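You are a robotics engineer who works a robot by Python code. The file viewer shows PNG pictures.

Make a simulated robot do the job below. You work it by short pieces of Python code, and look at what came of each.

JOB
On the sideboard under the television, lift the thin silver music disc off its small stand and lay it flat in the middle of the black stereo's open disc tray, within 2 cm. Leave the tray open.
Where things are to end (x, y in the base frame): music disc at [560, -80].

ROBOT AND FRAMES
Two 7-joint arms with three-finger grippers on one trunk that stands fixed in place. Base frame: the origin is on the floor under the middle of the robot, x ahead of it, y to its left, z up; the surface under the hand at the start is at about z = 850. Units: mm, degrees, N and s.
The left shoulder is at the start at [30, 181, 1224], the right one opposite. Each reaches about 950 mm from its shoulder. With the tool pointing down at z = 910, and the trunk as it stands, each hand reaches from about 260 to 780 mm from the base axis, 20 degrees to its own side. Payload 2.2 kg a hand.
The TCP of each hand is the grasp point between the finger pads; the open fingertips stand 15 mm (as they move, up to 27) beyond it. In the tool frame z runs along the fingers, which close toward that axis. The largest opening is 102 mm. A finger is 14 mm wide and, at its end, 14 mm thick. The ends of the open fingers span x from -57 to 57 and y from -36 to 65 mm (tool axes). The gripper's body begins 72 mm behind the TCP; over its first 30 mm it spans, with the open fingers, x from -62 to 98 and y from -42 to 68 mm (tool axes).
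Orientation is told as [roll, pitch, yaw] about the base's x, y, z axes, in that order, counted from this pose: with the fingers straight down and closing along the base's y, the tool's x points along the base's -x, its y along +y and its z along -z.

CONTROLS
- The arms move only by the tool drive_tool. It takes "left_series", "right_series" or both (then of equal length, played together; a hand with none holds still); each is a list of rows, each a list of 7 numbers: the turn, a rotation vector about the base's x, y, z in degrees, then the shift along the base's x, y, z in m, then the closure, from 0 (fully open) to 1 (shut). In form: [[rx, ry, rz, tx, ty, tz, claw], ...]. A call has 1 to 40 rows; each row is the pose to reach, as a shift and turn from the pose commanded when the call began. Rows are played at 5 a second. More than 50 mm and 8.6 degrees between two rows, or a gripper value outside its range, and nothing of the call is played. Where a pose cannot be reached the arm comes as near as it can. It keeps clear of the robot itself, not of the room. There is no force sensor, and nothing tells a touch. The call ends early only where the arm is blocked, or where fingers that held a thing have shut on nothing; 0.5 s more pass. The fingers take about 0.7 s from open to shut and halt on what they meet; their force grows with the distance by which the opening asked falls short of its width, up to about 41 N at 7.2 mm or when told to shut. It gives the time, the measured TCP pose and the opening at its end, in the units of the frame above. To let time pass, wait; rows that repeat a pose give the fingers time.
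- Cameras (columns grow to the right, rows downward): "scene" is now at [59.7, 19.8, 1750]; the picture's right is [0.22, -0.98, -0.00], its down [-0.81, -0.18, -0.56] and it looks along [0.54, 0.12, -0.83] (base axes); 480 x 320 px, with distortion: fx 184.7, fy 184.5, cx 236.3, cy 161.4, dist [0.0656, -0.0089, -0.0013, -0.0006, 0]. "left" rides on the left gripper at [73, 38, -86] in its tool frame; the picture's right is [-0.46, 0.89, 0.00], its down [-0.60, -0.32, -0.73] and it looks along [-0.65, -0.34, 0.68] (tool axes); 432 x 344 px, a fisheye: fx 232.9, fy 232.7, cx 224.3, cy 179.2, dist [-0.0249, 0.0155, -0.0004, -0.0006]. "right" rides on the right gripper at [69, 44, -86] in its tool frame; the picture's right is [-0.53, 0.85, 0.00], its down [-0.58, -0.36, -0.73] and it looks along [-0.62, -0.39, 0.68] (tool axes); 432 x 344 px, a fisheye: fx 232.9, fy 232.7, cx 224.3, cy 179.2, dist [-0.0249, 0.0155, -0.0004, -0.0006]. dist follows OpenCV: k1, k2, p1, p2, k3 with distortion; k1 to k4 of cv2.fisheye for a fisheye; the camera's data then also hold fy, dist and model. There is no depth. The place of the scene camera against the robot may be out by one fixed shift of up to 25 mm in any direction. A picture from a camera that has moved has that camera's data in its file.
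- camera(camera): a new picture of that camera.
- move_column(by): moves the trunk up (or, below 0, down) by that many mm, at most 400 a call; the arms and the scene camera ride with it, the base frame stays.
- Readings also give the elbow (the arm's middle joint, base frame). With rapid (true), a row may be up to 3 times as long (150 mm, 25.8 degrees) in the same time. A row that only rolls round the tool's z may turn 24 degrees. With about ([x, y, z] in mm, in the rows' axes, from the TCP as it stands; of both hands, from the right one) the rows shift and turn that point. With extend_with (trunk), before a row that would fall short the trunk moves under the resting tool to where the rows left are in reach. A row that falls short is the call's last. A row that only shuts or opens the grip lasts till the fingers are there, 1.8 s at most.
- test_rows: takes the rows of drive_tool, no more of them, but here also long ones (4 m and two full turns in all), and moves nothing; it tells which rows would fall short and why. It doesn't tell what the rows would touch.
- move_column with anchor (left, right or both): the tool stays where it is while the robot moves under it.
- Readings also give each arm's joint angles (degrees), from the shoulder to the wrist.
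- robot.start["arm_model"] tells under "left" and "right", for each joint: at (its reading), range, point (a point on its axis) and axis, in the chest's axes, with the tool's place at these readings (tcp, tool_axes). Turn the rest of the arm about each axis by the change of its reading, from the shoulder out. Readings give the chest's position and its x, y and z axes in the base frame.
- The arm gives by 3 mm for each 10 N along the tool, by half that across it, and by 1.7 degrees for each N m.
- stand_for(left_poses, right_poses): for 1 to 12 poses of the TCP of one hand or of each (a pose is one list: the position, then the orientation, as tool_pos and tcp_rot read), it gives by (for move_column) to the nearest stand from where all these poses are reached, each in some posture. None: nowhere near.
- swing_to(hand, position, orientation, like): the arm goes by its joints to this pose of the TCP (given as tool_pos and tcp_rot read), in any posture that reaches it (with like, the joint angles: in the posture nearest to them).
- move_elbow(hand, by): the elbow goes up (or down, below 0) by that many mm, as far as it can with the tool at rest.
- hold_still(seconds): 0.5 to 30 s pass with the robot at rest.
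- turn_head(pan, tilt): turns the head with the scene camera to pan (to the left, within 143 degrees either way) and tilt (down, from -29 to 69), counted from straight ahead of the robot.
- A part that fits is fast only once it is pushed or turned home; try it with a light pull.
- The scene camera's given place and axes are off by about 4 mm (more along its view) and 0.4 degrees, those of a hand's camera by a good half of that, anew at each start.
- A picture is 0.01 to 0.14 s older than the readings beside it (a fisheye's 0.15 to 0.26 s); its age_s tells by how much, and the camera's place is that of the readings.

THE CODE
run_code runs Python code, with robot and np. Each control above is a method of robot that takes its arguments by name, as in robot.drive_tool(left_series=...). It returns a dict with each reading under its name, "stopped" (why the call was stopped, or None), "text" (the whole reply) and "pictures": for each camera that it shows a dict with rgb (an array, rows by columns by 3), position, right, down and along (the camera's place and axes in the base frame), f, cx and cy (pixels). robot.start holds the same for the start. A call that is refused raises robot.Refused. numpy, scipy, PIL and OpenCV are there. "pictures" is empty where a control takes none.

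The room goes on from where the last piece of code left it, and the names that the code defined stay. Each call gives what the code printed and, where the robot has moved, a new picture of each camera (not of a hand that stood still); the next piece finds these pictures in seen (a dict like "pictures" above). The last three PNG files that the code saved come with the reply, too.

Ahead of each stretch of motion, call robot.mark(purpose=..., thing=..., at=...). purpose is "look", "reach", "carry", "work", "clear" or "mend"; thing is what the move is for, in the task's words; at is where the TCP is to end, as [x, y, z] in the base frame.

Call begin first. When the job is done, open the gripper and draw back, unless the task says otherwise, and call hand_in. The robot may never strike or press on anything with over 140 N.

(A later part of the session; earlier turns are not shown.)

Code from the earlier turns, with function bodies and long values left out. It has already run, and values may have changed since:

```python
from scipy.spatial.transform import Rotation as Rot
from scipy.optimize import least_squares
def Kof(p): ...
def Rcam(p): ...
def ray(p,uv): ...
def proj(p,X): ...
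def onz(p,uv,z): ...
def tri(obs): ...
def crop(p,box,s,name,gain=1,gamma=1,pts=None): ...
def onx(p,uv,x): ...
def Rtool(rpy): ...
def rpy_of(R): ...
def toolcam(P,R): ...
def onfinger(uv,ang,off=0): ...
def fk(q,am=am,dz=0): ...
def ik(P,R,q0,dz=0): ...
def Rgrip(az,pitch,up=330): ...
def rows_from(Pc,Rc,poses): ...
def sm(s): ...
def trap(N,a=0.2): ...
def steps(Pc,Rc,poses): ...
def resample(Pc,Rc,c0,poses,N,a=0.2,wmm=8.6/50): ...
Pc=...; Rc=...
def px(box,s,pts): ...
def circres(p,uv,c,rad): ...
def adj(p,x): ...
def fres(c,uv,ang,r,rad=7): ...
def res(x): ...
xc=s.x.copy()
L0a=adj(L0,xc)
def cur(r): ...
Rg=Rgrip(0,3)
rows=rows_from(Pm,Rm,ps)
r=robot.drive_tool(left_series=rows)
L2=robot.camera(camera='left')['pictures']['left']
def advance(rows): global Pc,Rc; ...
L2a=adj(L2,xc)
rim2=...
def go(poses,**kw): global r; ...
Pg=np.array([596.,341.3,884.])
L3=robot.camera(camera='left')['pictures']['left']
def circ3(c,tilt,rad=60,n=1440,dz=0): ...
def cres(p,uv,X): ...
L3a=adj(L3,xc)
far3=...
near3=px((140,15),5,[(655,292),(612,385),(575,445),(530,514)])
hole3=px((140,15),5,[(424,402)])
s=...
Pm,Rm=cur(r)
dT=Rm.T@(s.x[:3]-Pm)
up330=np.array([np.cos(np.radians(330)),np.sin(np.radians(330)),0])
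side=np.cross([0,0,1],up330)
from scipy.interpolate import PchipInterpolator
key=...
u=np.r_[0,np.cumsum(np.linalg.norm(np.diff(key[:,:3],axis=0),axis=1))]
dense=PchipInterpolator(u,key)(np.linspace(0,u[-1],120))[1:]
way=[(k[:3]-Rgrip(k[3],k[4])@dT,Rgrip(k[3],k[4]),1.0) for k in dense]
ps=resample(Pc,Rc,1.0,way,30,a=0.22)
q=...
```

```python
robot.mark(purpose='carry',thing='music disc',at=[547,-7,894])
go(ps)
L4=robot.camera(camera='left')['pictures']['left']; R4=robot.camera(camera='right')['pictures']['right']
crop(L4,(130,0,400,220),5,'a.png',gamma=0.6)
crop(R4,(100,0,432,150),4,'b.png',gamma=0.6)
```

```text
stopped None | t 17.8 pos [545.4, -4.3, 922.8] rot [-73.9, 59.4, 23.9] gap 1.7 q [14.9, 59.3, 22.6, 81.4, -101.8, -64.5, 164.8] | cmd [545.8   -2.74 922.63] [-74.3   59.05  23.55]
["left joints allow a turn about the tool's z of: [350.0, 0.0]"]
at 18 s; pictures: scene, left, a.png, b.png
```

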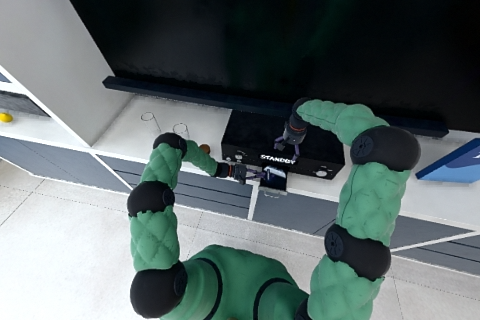

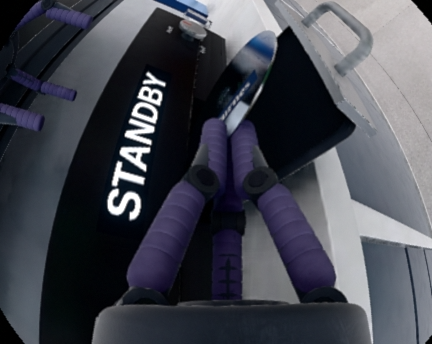

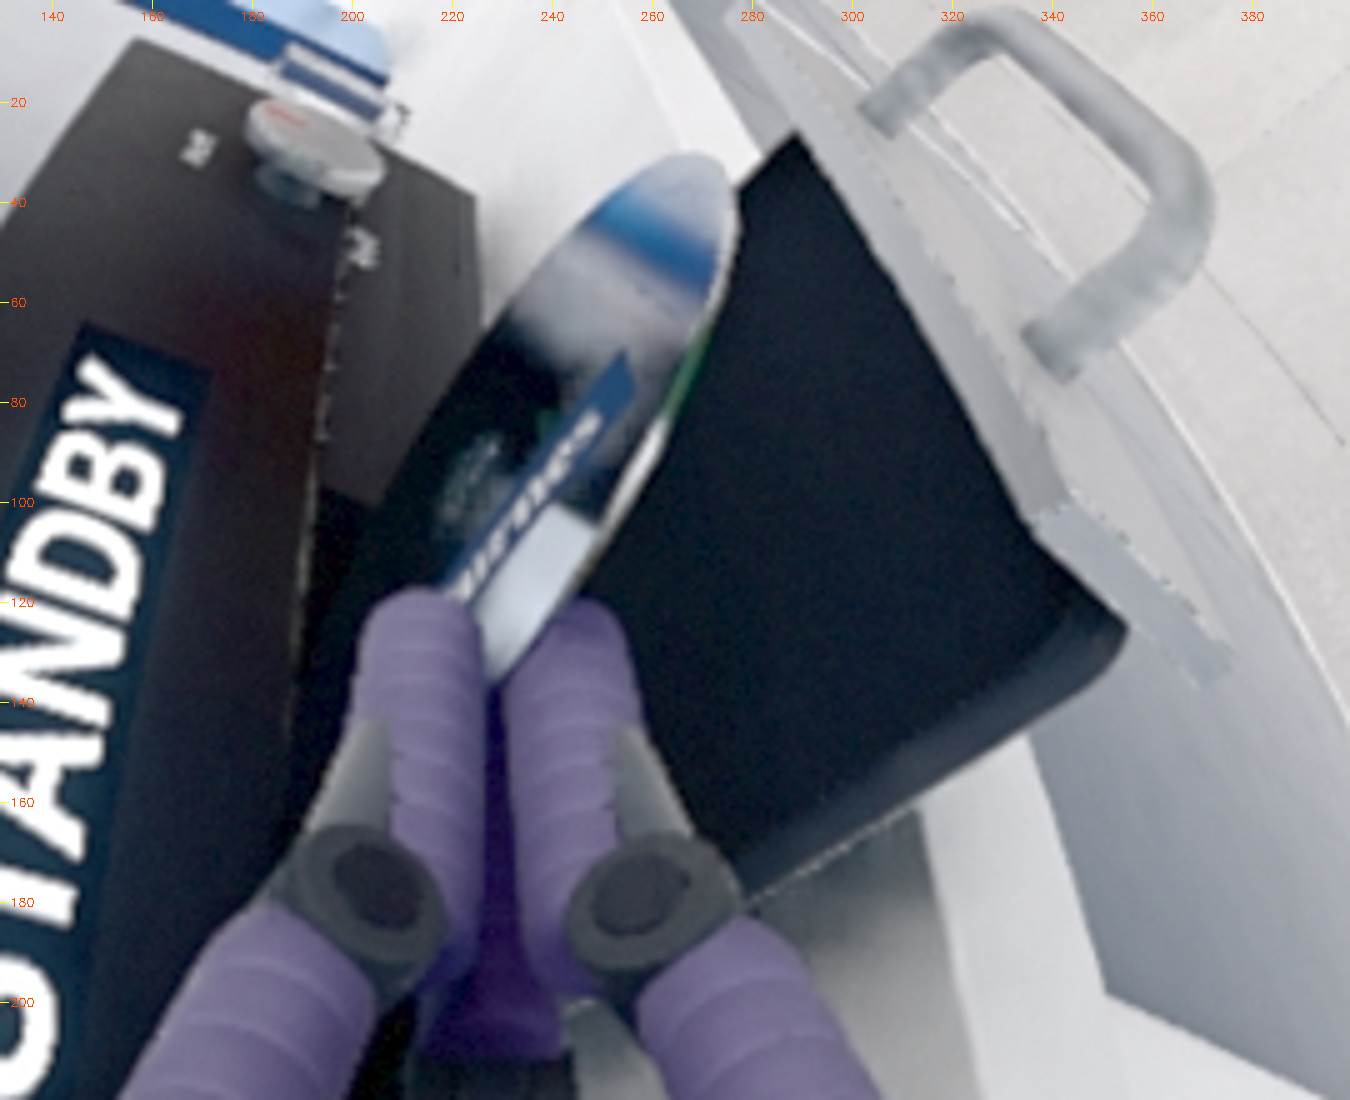

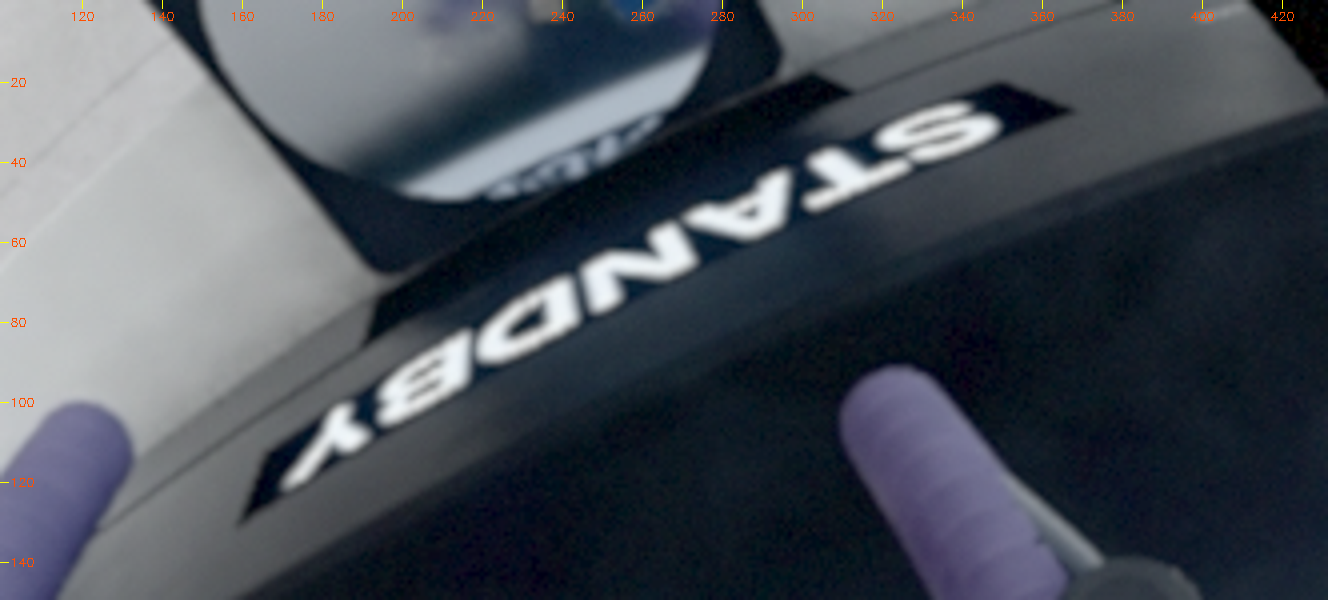

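```python
L4a=adj(L4,xc); B=(130,0)
def ony(p,uv,y):
    d=ray(p,uv); t=(y-p['position'][1])/d[:,1]
    return p['position']+d*t[:,None]
print(L4a['position'])
print('slot top right',tri([(R4,(190.5,85.5)),(L4a,px(B,5,[(320,486)])[0]),(L0a,(102.5,193.5))]))
print('disp top right',tri([(R4,(159,130.5)),(L4a,px(B,5,[(84,320)])[0])]))
print('disp bot right',tri([(R4,(166,112.5)),(L4a,px(B,5,[(213,372)])[0])]))
print('stereo bottom right',onz(L4a,px(B,5,[(474,196),(483,320)]),850), 'bottom left', onz(L0a,[(237.3,118.3)],850))
print('table edge',onz(L4a,px(B,5,[(620,20),(680,135),(920,830),(975,1080)]),850))
for z in (872,876,880,884,888):
    print(z,'far L',onz(L4a,px(B,5,[(745,183),(790,137)]),z)[:,1],'far R',onz(R4,px((100,0),4,[(160,15),(250,125),(350,250)]),z)[:,1],'near top L',onz(L4a,px(B,5,[(760,835),(900,742),(1060,628)]),z)[:,1],'near R',onz(R4,px((100,0),4,[(760,3),(780,45)]),z)[:,1],'back R',onz(R4,px((100,0),4,[(420,262),(750,92)]),z)[:,0])
print('near side bottom',ony(L4a,px(B,5,[(760,900),(1030,730)]),-14))
print('panel end',ony(L4a,px(B,5,[(1030,530),(1073,495),(1205,690),(1240,655)]),-5))
print('panel far end',ony(L4a,px(B,5,[(725,18),(750,0)]),-155))
Pm,Rm=cur(r); cD=Pm+Rm@dT; print('disc',cD)
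a=np.linspace(0,2*np.pi,90); ring=lambda P,R:(dT+60*np.outer(np.cos(a),side)+60*np.outer(np.sin(a),[0,0,1]))@R.T+P
crop(L4,(180,0,400,220),5,'a.png',gamma=0.4,pts=proj(L4a,ring(Pm,Rm)))
crop(R4,(120,0,330,100),6,'b.png',gamma=0.5,pts=proj(R4,ring(Pm,Rm)))
crop(seen['scene'],(190,130,310,210),10,'c.png',gamma=0.6)
```

```text
[465.59  62.16 980.06]
slot top right (array([ 629.  , -154.  ,  906.72]), [array([ 0.4, -1.1]), array([1.7, 1.3]), array([-0.7,  1.3])])
disp top right (array([ 628.55, -180.73,  976.36]), [array([-0.5, -0.1]), array([-0.1,  0.3])])
disp bot right (array([ 629.62, -182.28,  941.16]), [array([-0.4, -0.1]), array([-0.1,  0.3])])
stereo bottom right [[ 640.35 -410.85  850.  ]
 [ 639.8  -300.45  850.  ]] bottom left [[635.47 218.97 850.  ]]
table edge [[ 538.09 -408.15  850.  ]
 [ 536.97 -273.76  850.  ]
 [ 539.97  -26.46  850.  ]
 [ 540.52   12.64  850.  ]]
872 far L [-169.79 -169.77] far R [-151.05 -151.83 -152.23] near top L [-24.9  -24.61 -24.99] near R [-10.49 -11.12] back R [626.58 627.8 ]
876 far L [-161.21 -161.18] far R [-149.83 -150.6  -151.  ] near top L [-21.68 -21.4  -21.76] near R [-11.32 -11.94] back R [625.63 626.83]
880 far L [-152.62 -152.6 ] far R [-148.61 -149.37 -149.76] near top L [-18.46 -18.19 -18.54] near R [-12.14 -12.75] back R [624.67 625.86]
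884 far L [-144.03 -144.01] far R [-147.39 -148.14 -148.52] near top L [-15.23 -14.98 -15.31] near R [-12.97 -13.57] back R [623.72 624.89]
888 far L [-135.45 -135.43] far R [-146.17 -146.91 -147.29] near top L [-12.01 -11.77 -12.08] near R [-13.79 -14.38] back R [622.77 623.92]
near side bottom [[553.16 -14.   873.97]
 [508.29 -14.   873.52]]
panel end [[487.07  -5.   909.43]
 [482.15  -5.   909.65]
 [486.64  -5.   874.86]
 [481.11  -5.   876.75]]
panel far end [[ 486.89 -155.    905.22]
 [ 481.04 -155.    904.07]]
disc [557.55 -77.56 915.02]
at 18 s; pictures: a.png, b.png, c.png
```

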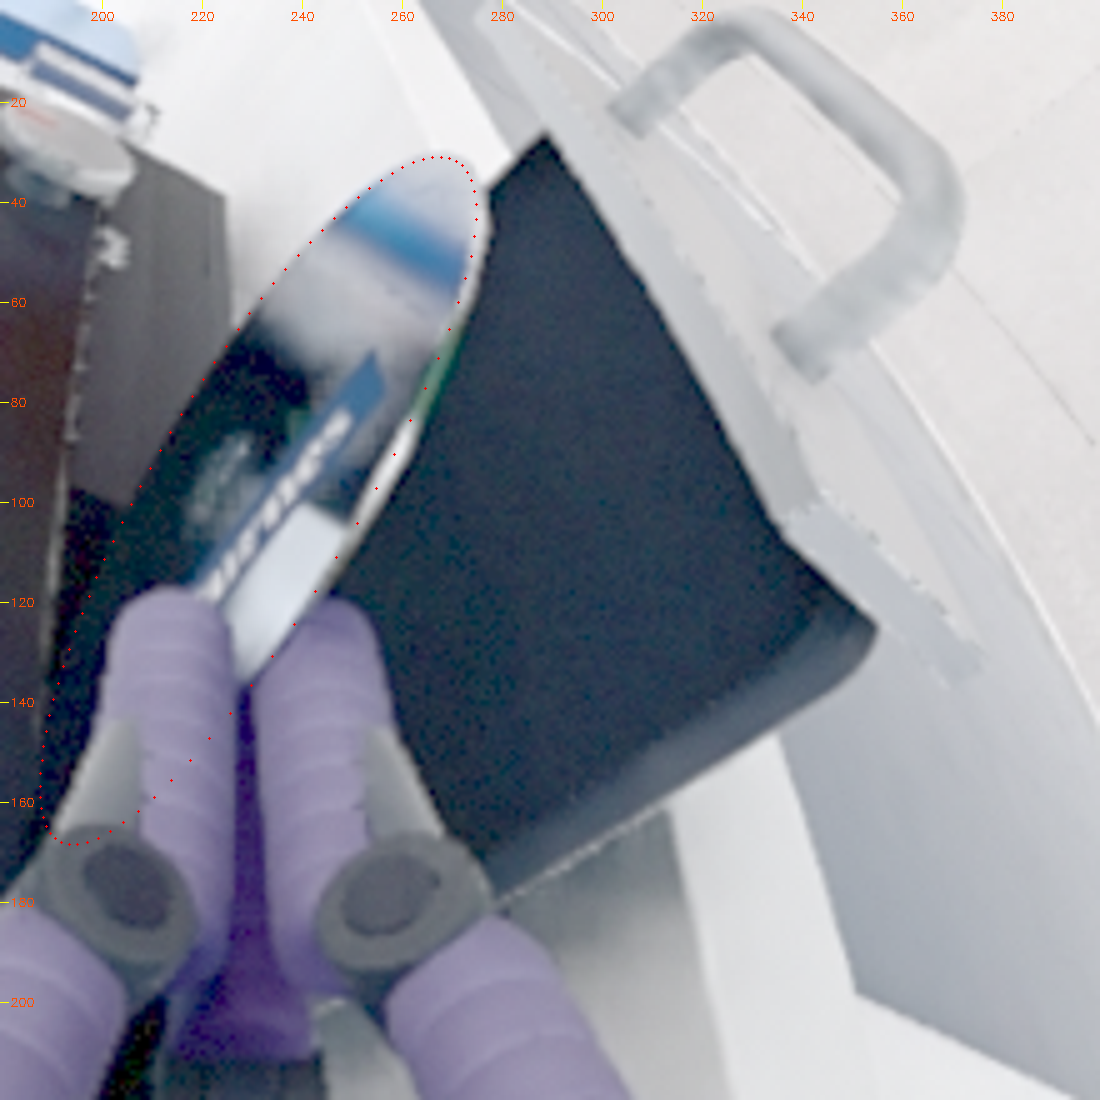

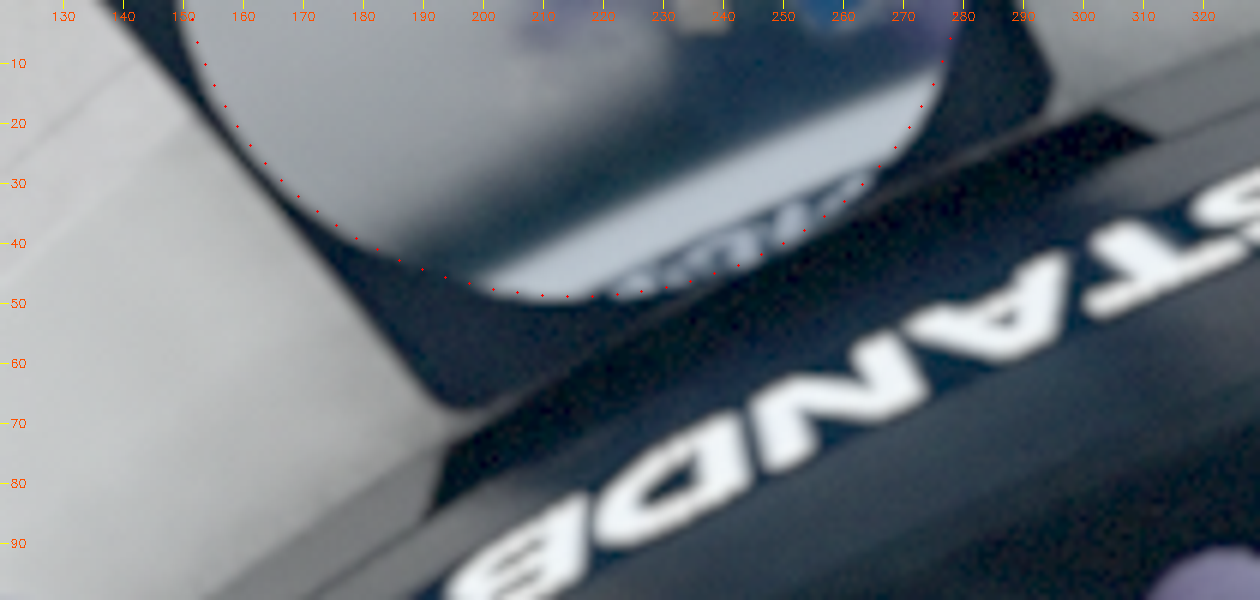

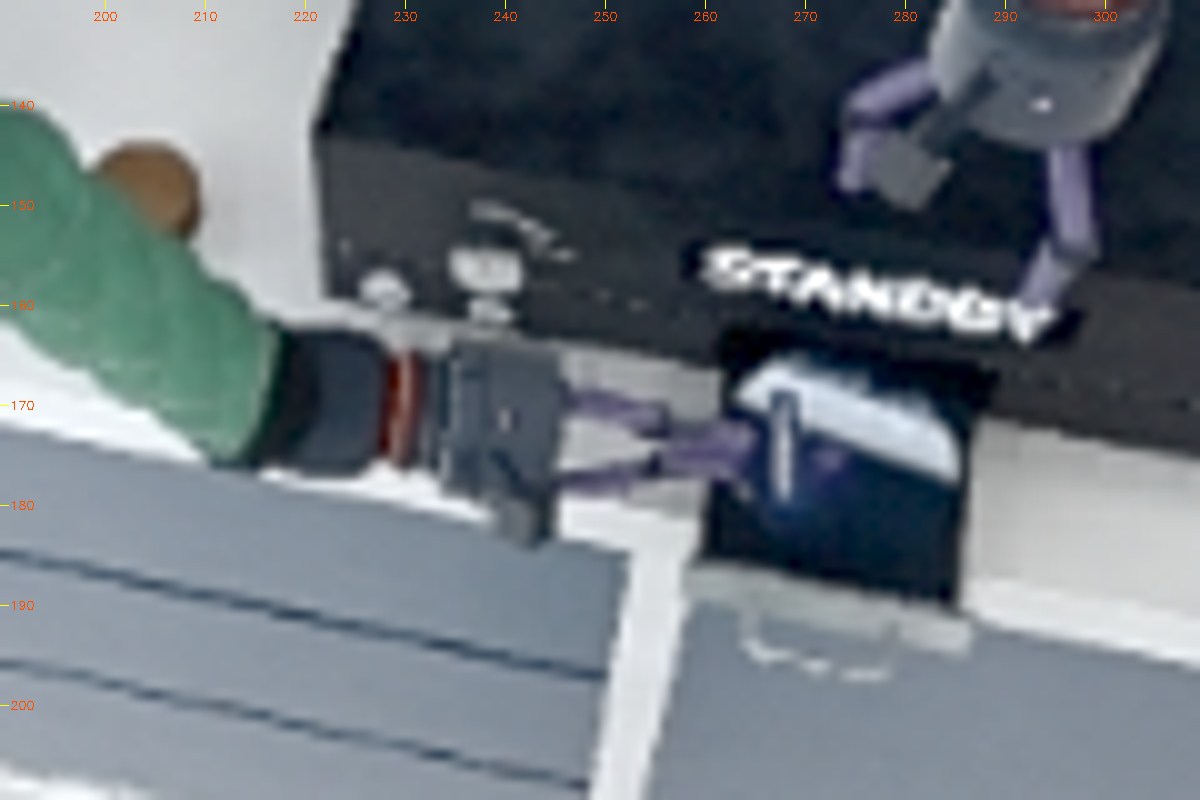

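```python
Rp=Rgrip(-80,8)
Pp=np.array([559.3,-80.5,0])-Rp@dT; Pp[2]=899.6
print(Pp, ring(Pp,Rp)[:,2].min()-1.5)
ps=resample(Pc,Rc,1.0,[(Pp,Rp,1.0)],7,a=0.4)
print(robot.test_rows(left_series=rows_from(Pc,Rc,ps))['text'])
robot.mark(purpose='carry',thing='music disc',at=[float(v) for v in Pp.round()])
go(ps)
L5=robot.camera(camera='left')['pictures']['left']; R5=robot.camera(camera='right')['pictures']['right']; L5a=adj(L5,xc)
Pm,Rm=cur(r); print('disc',Pm+Rm@dT,'low',ring(Pm,Rm)[:,2].min()-1.5)
def rect(x0,x1,y0,y1,z,n=25):
    t=np.linspace(0,1,n)[:,None]; c=np.array([[x0,y0,z],[x1,y0,z],[x1,y1,z],[x0,y1,z],[x0,y0,z]],float)
    return np.vstack([c[i]+(c[i+1]-c[i])*t for i in range(4)])
tray=rect(489,625,-148.3,-12,882)
crop(L5,(180,0,400,220),5,'a.png',gamma=0.4,pts=proj(L5a,np.vstack([ring(Pm,Rm),tray])))
crop(R5,(120,0,330,100),6,'b.png',gamma=0.5,pts=proj(R5,np.vstack([ring(Pm,Rm),tray])))
```

```text
[547.1   -7.24 899.6 ] 882.117030897914
every row is in reach
stopped None | t 19.5 pos [546.2, -9.1, 902.1] rot [-73.9, 59.4, 23.9] gap 1.7 q [15.1, 62.9, 22.3, 78.5, -101.9, -64.5, 164.2] | cmd [547.1   -7.24 899.6 ] [-74.3   59.05  23.55]
["left joints allow a turn about the tool's z of: [350.0, -10.0]"]
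disc [558.35 -82.36 894.32] low 884.3418208911012
at 20 s; pictures: scene, left, a.png, b.png
```

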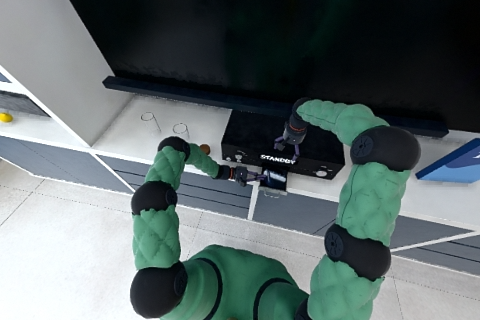

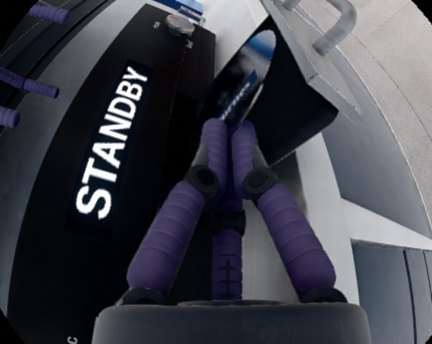

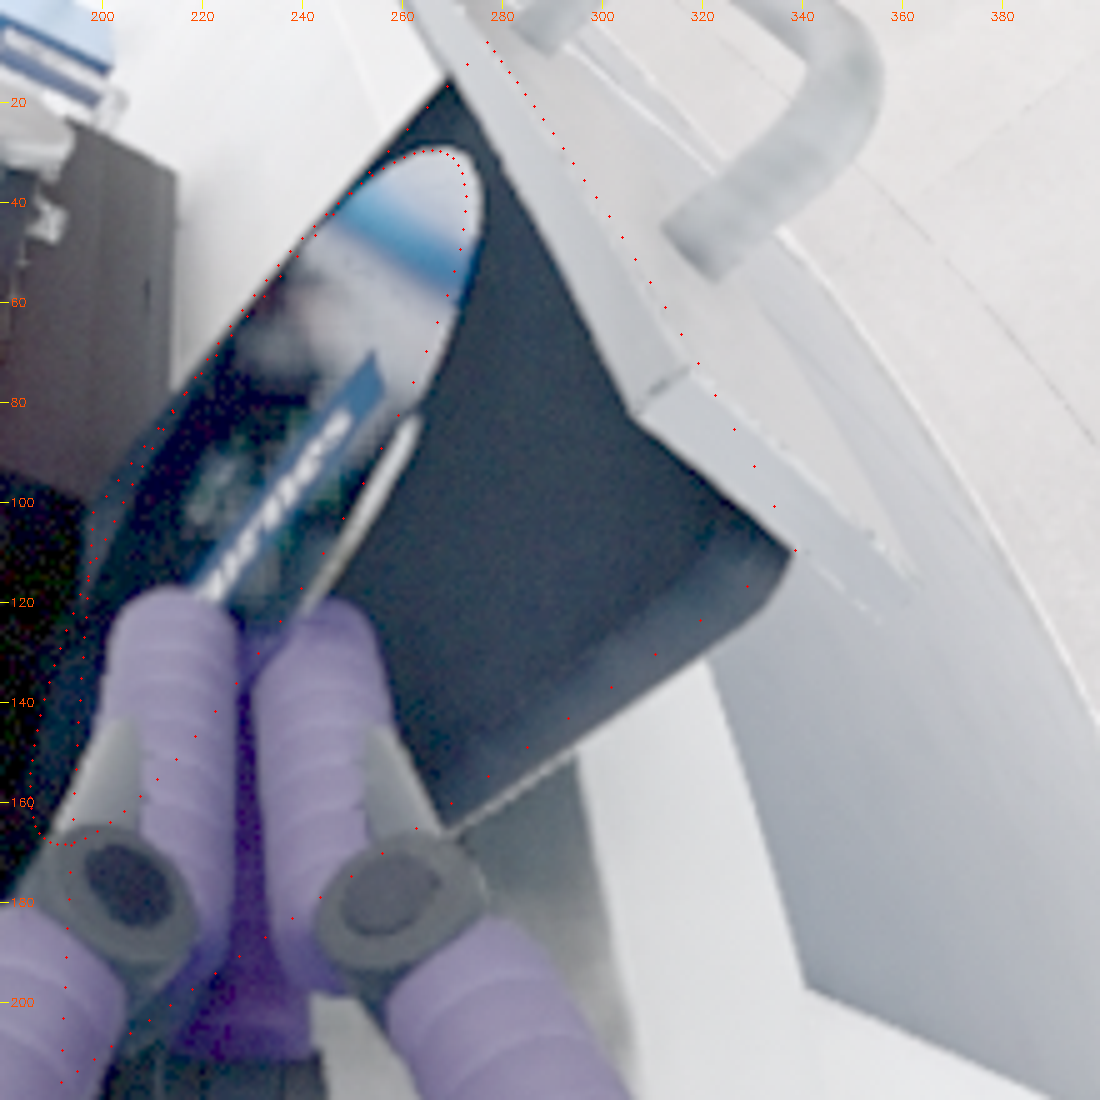

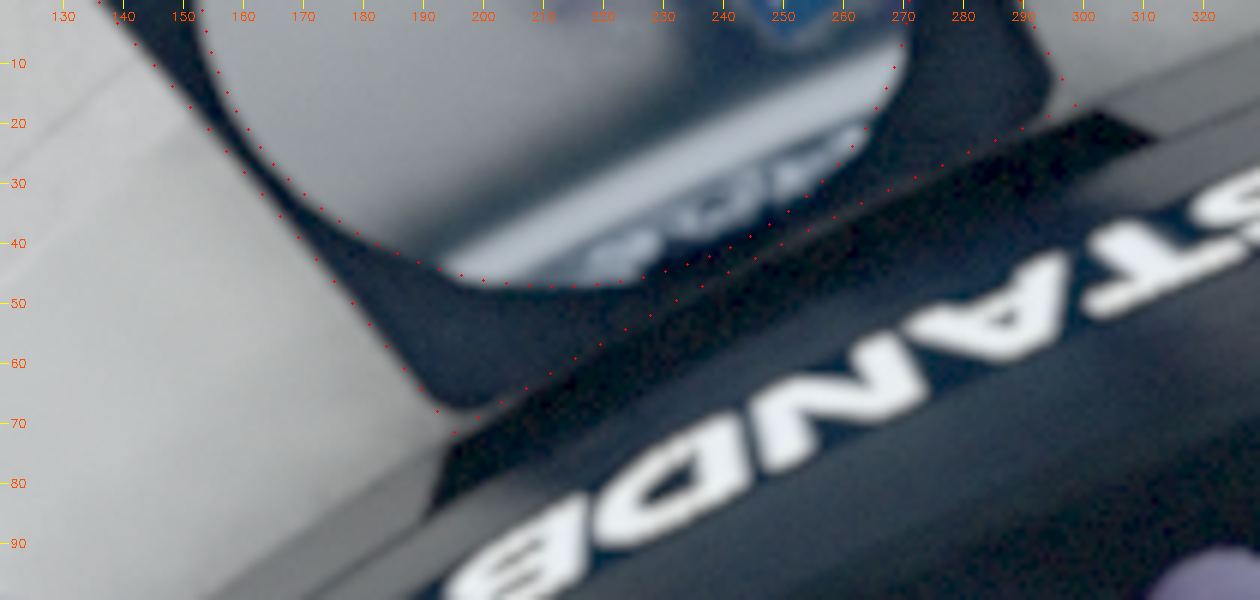

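```python
back=-np.array([Rp[0,2],Rp[1,2],0]); back/=np.linalg.norm(back)
gaps=[13,18,23,28,33,38,43,48,52,56,56]
prev=[1.7]+gaps[:-1]
ret=[0,0.8,2,3.2,4.4,5.6,6.8,8,9.2,10.6,12]
Pr=Pc.copy()
ps=[(Pr+back*b+[0,0,0.25*((g+p)/2-1.7)-0.5],Rp,(98.6-g)/100) for g,p,b in zip(gaps,prev,ret)]
print(robot.test_rows(left_series=rows_from(Pc,Rc,ps))['text'])
robot.mark(purpose='clear',thing='music disc',at=[float(v) for v in ps[-1][0].round()])
go(ps)
L6=robot.camera(camera='left')['pictures']['left']; R6=robot.camera(camera='right')['pictures']['right']; L6a=adj(L6,xc)
goal=circ3([560,-80,883.5],[0,0],n=90)
crop(L6,(150,0,400,200),5,'a.png',gamma=0.4,pts=proj(L6a,np.vstack([goal,tray])))
crop(R6,(120,0,330,100),6,'b.png',gamma=0.5,pts=proj(R6,np.vstack([goal,tray])))
```

```text
every row is in reach
stopped None | t 22.9 pos [544.1, 3.2, 914.6] rot [-74.0, 59.1, 24.1] gap 56.3 q [16.1, 60.4, 22.4, 80.6, -102.8, -64.7, 164.3] | cmd [545.01   4.58 912.68] [-74.3   59.05  23.55]
["left joints allow a turn about the tool's z of: [350.0, 0.0]"]
at 23 s; pictures: scene, left, a.png, b.png
```

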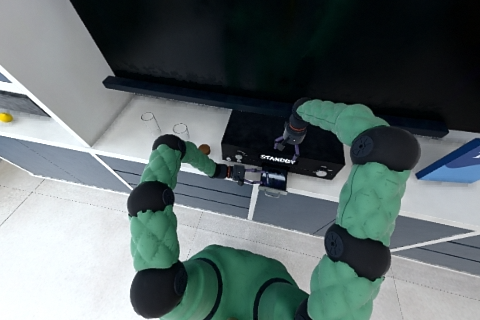

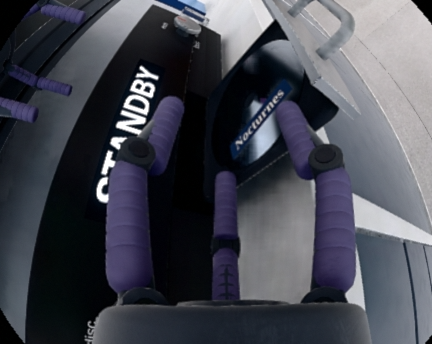

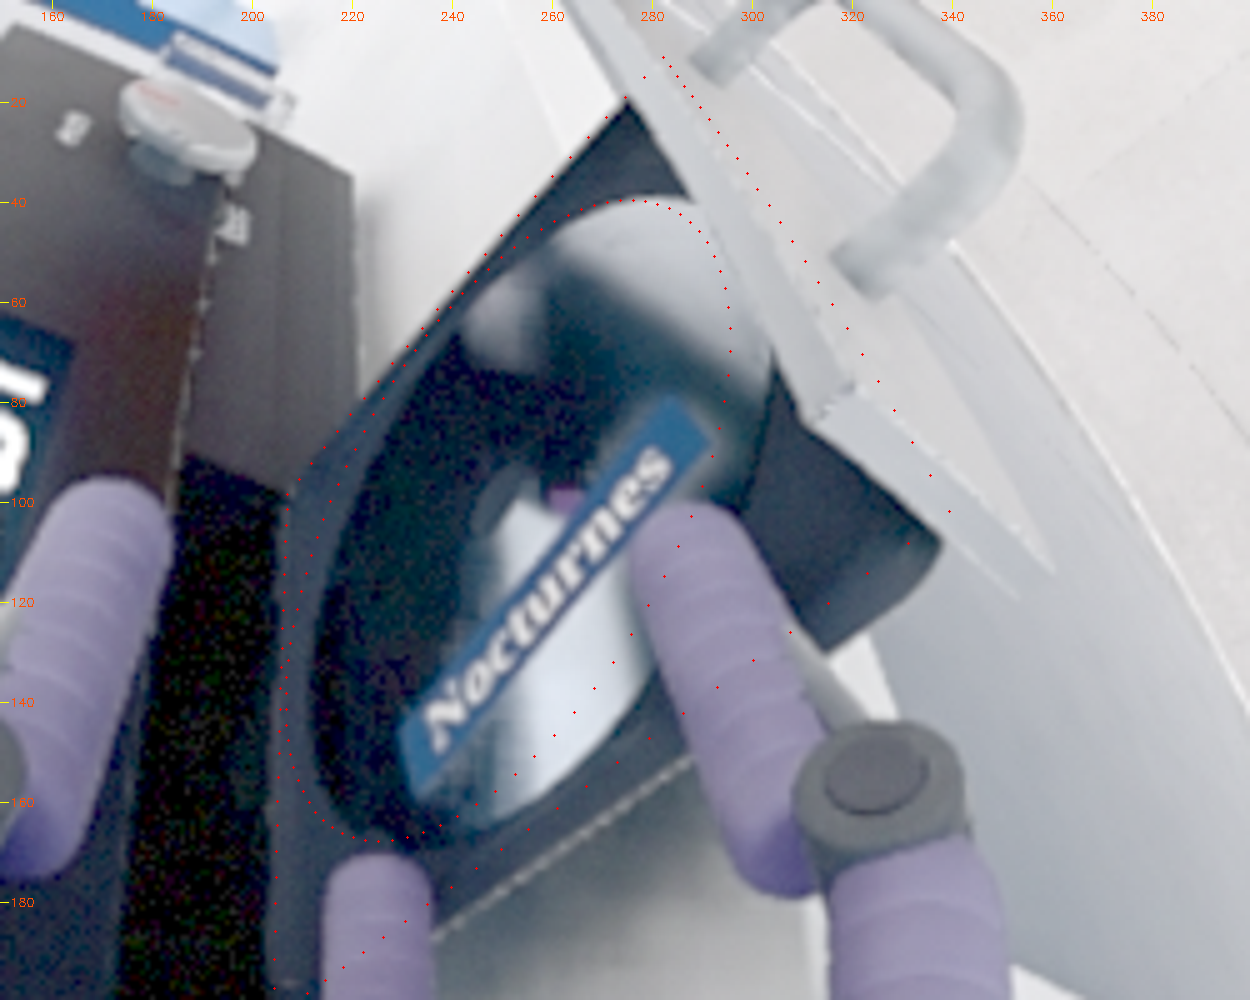

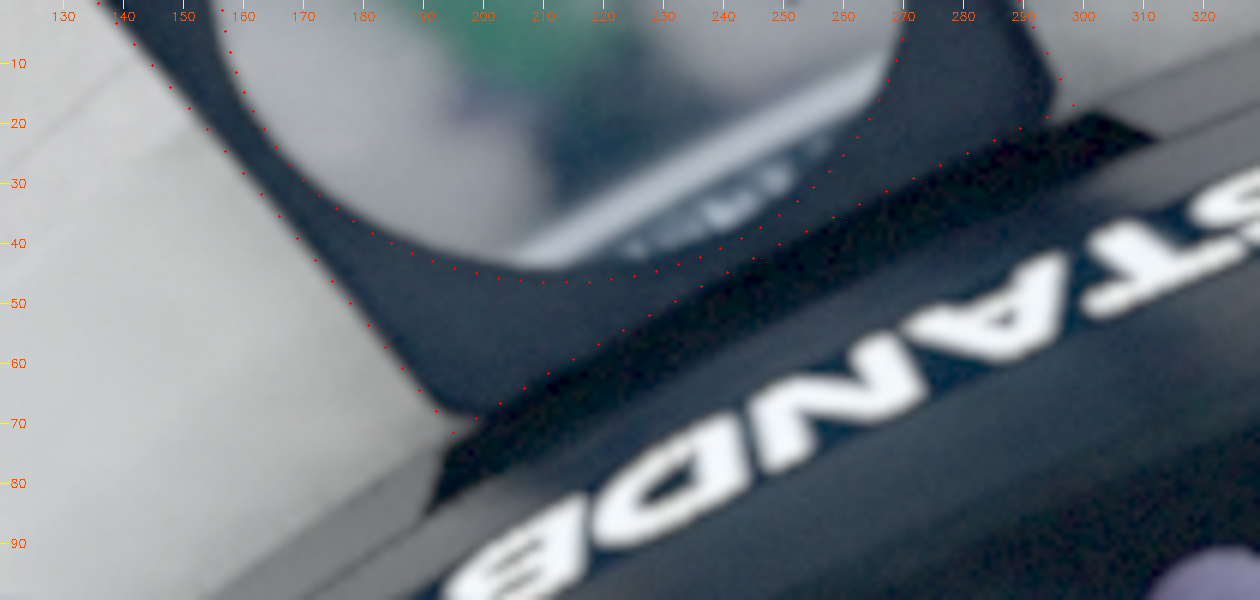

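```python
c0=(98.6-56)/100
way=[(Pc+back*25+[0,0,12],Rp,c0),(Pc+back*55+[-4,0,34],Rp,0.3),(np.array([505,120,985.]),Rp,0.0)]
ps=resample(Pc,Rc,c0,way,10,a=0.3)
t=robot.test_rows(left_series=rows_from(Pc,Rc,ps))['text']; print(t)
if 'every row' in t:
    robot.mark(purpose='clear',thing='music disc',at=[505,120,985])
    go(ps)
L7=robot.camera(camera='left')['pictures']['left']; R7=robot.camera(camera='right')['pictures']['right']; S7=robot.camera(camera='scene')['pictures']['scene']; L7a=adj(L7,xc)
rimR=px((120,0),6,[(208,10),(228,80),(270,150),(330,203),(420,248),(540,270),(790,190),(880,98),(902,15)])
s=least_squares(lambda x:circres(R6,rimR,[x[0],x[1],883.5],60),[560,-80]);print('right cam',s.x,s.fun)
rimL=px((150,0),5,[(650,195),(560,228),(470,305),(380,450),(325,580),(315,700),(335,805),(520,805),(620,722),(755,480),(772,370)])
s=least_squares(lambda x:cres(L6a,rimL,circ3(x[:3],x[3:5])),[560,-80,883,0,0]);print('left cam',s.x,s.fun)
print('change in right view of disc',np.abs(R7['rgb'][:80,130:300].astype(float)-R6['rgb'][:80,130:300]).mean())
crop(L7,(150,0,400,200),4,'a.png',gamma=0.5,pts=proj(L7a,np.vstack([goal,tray])))
crop(R7,(120,0,330,100),6,'b.png',gamma=0.5,pts=proj(R7,np.vstack([goal,tray])))
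crop(S7,(130,100,350,210),6,'c.png',gamma=0.7)
```

```text
every row is in reach
stopped None | t 25.3 pos [505.1, 118.3, 985.5] rot [-74.3, 59.3, 23.8] gap 98.8 q [27.0, 45.6, 20.7, 92.0, -114.7, -70.0, 168.3] | cmd [505. 120. 985.] [-74.3   59.05  23.55]
["left joints allow a turn about the tool's z of: [350.0, 0.0]"]
right cam [557.74 -80.34] [ 1.08  0.84  0.68  0.01 -0.58 -0.76 -0.28  1.72  0.73]
left cam [555.02 -77.3  880.81  -0.38   0.27] [-0.07  0.12  0.38 -0.68  0.51 -0.65  0.52 -0.71  0.48  0.47 -0.42]
change in right view of disc 4.252745098039216
at 25 s; pictures: scene, left, a.png, b.png, c.png
```

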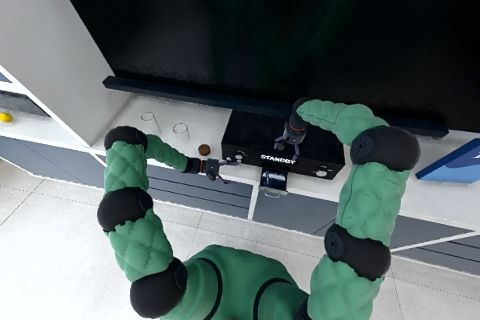

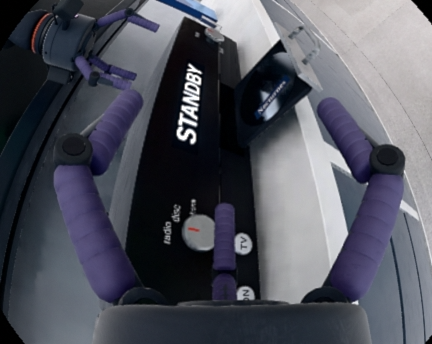

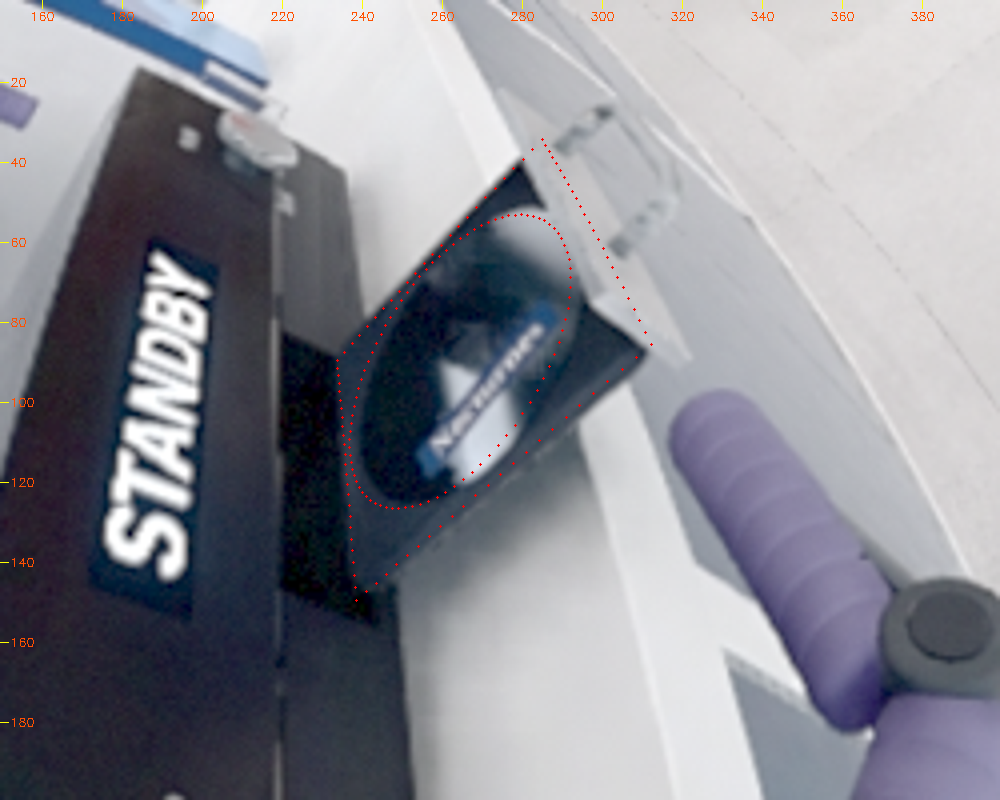

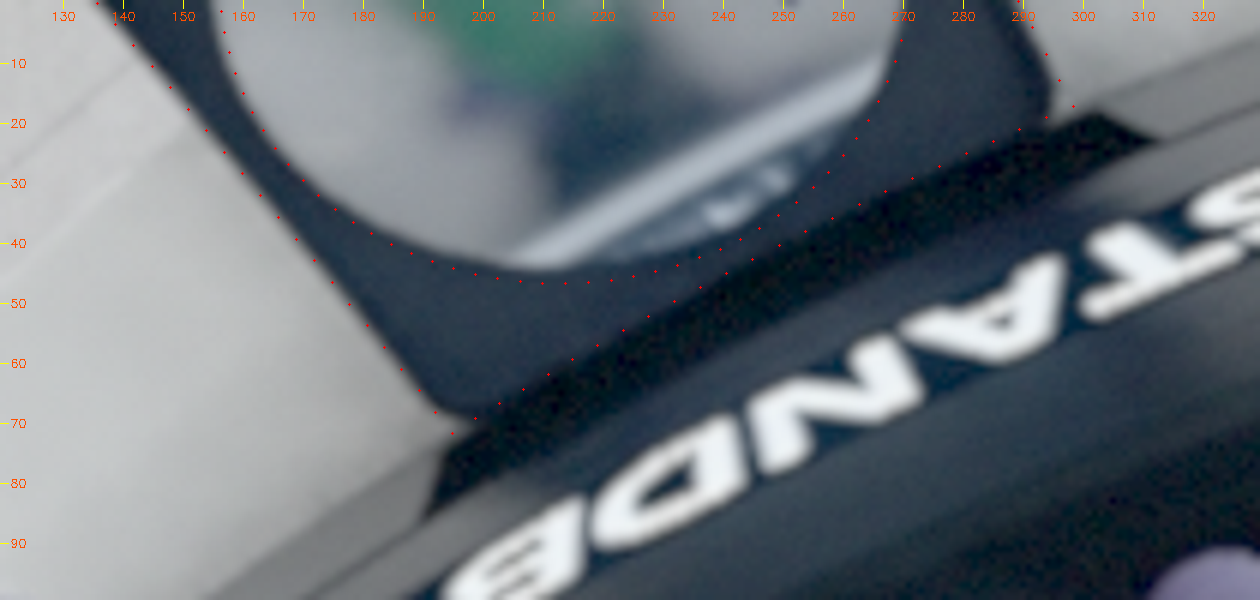

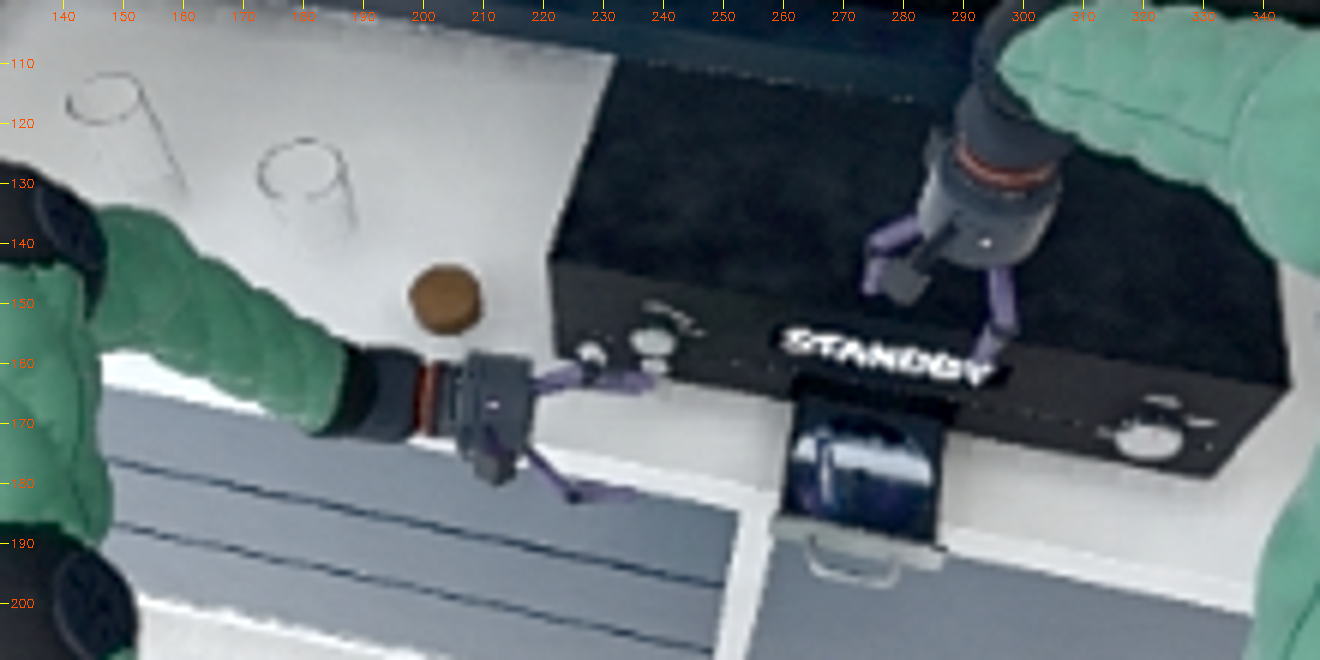

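Request:
hand_in()

```text
Handed in.
```

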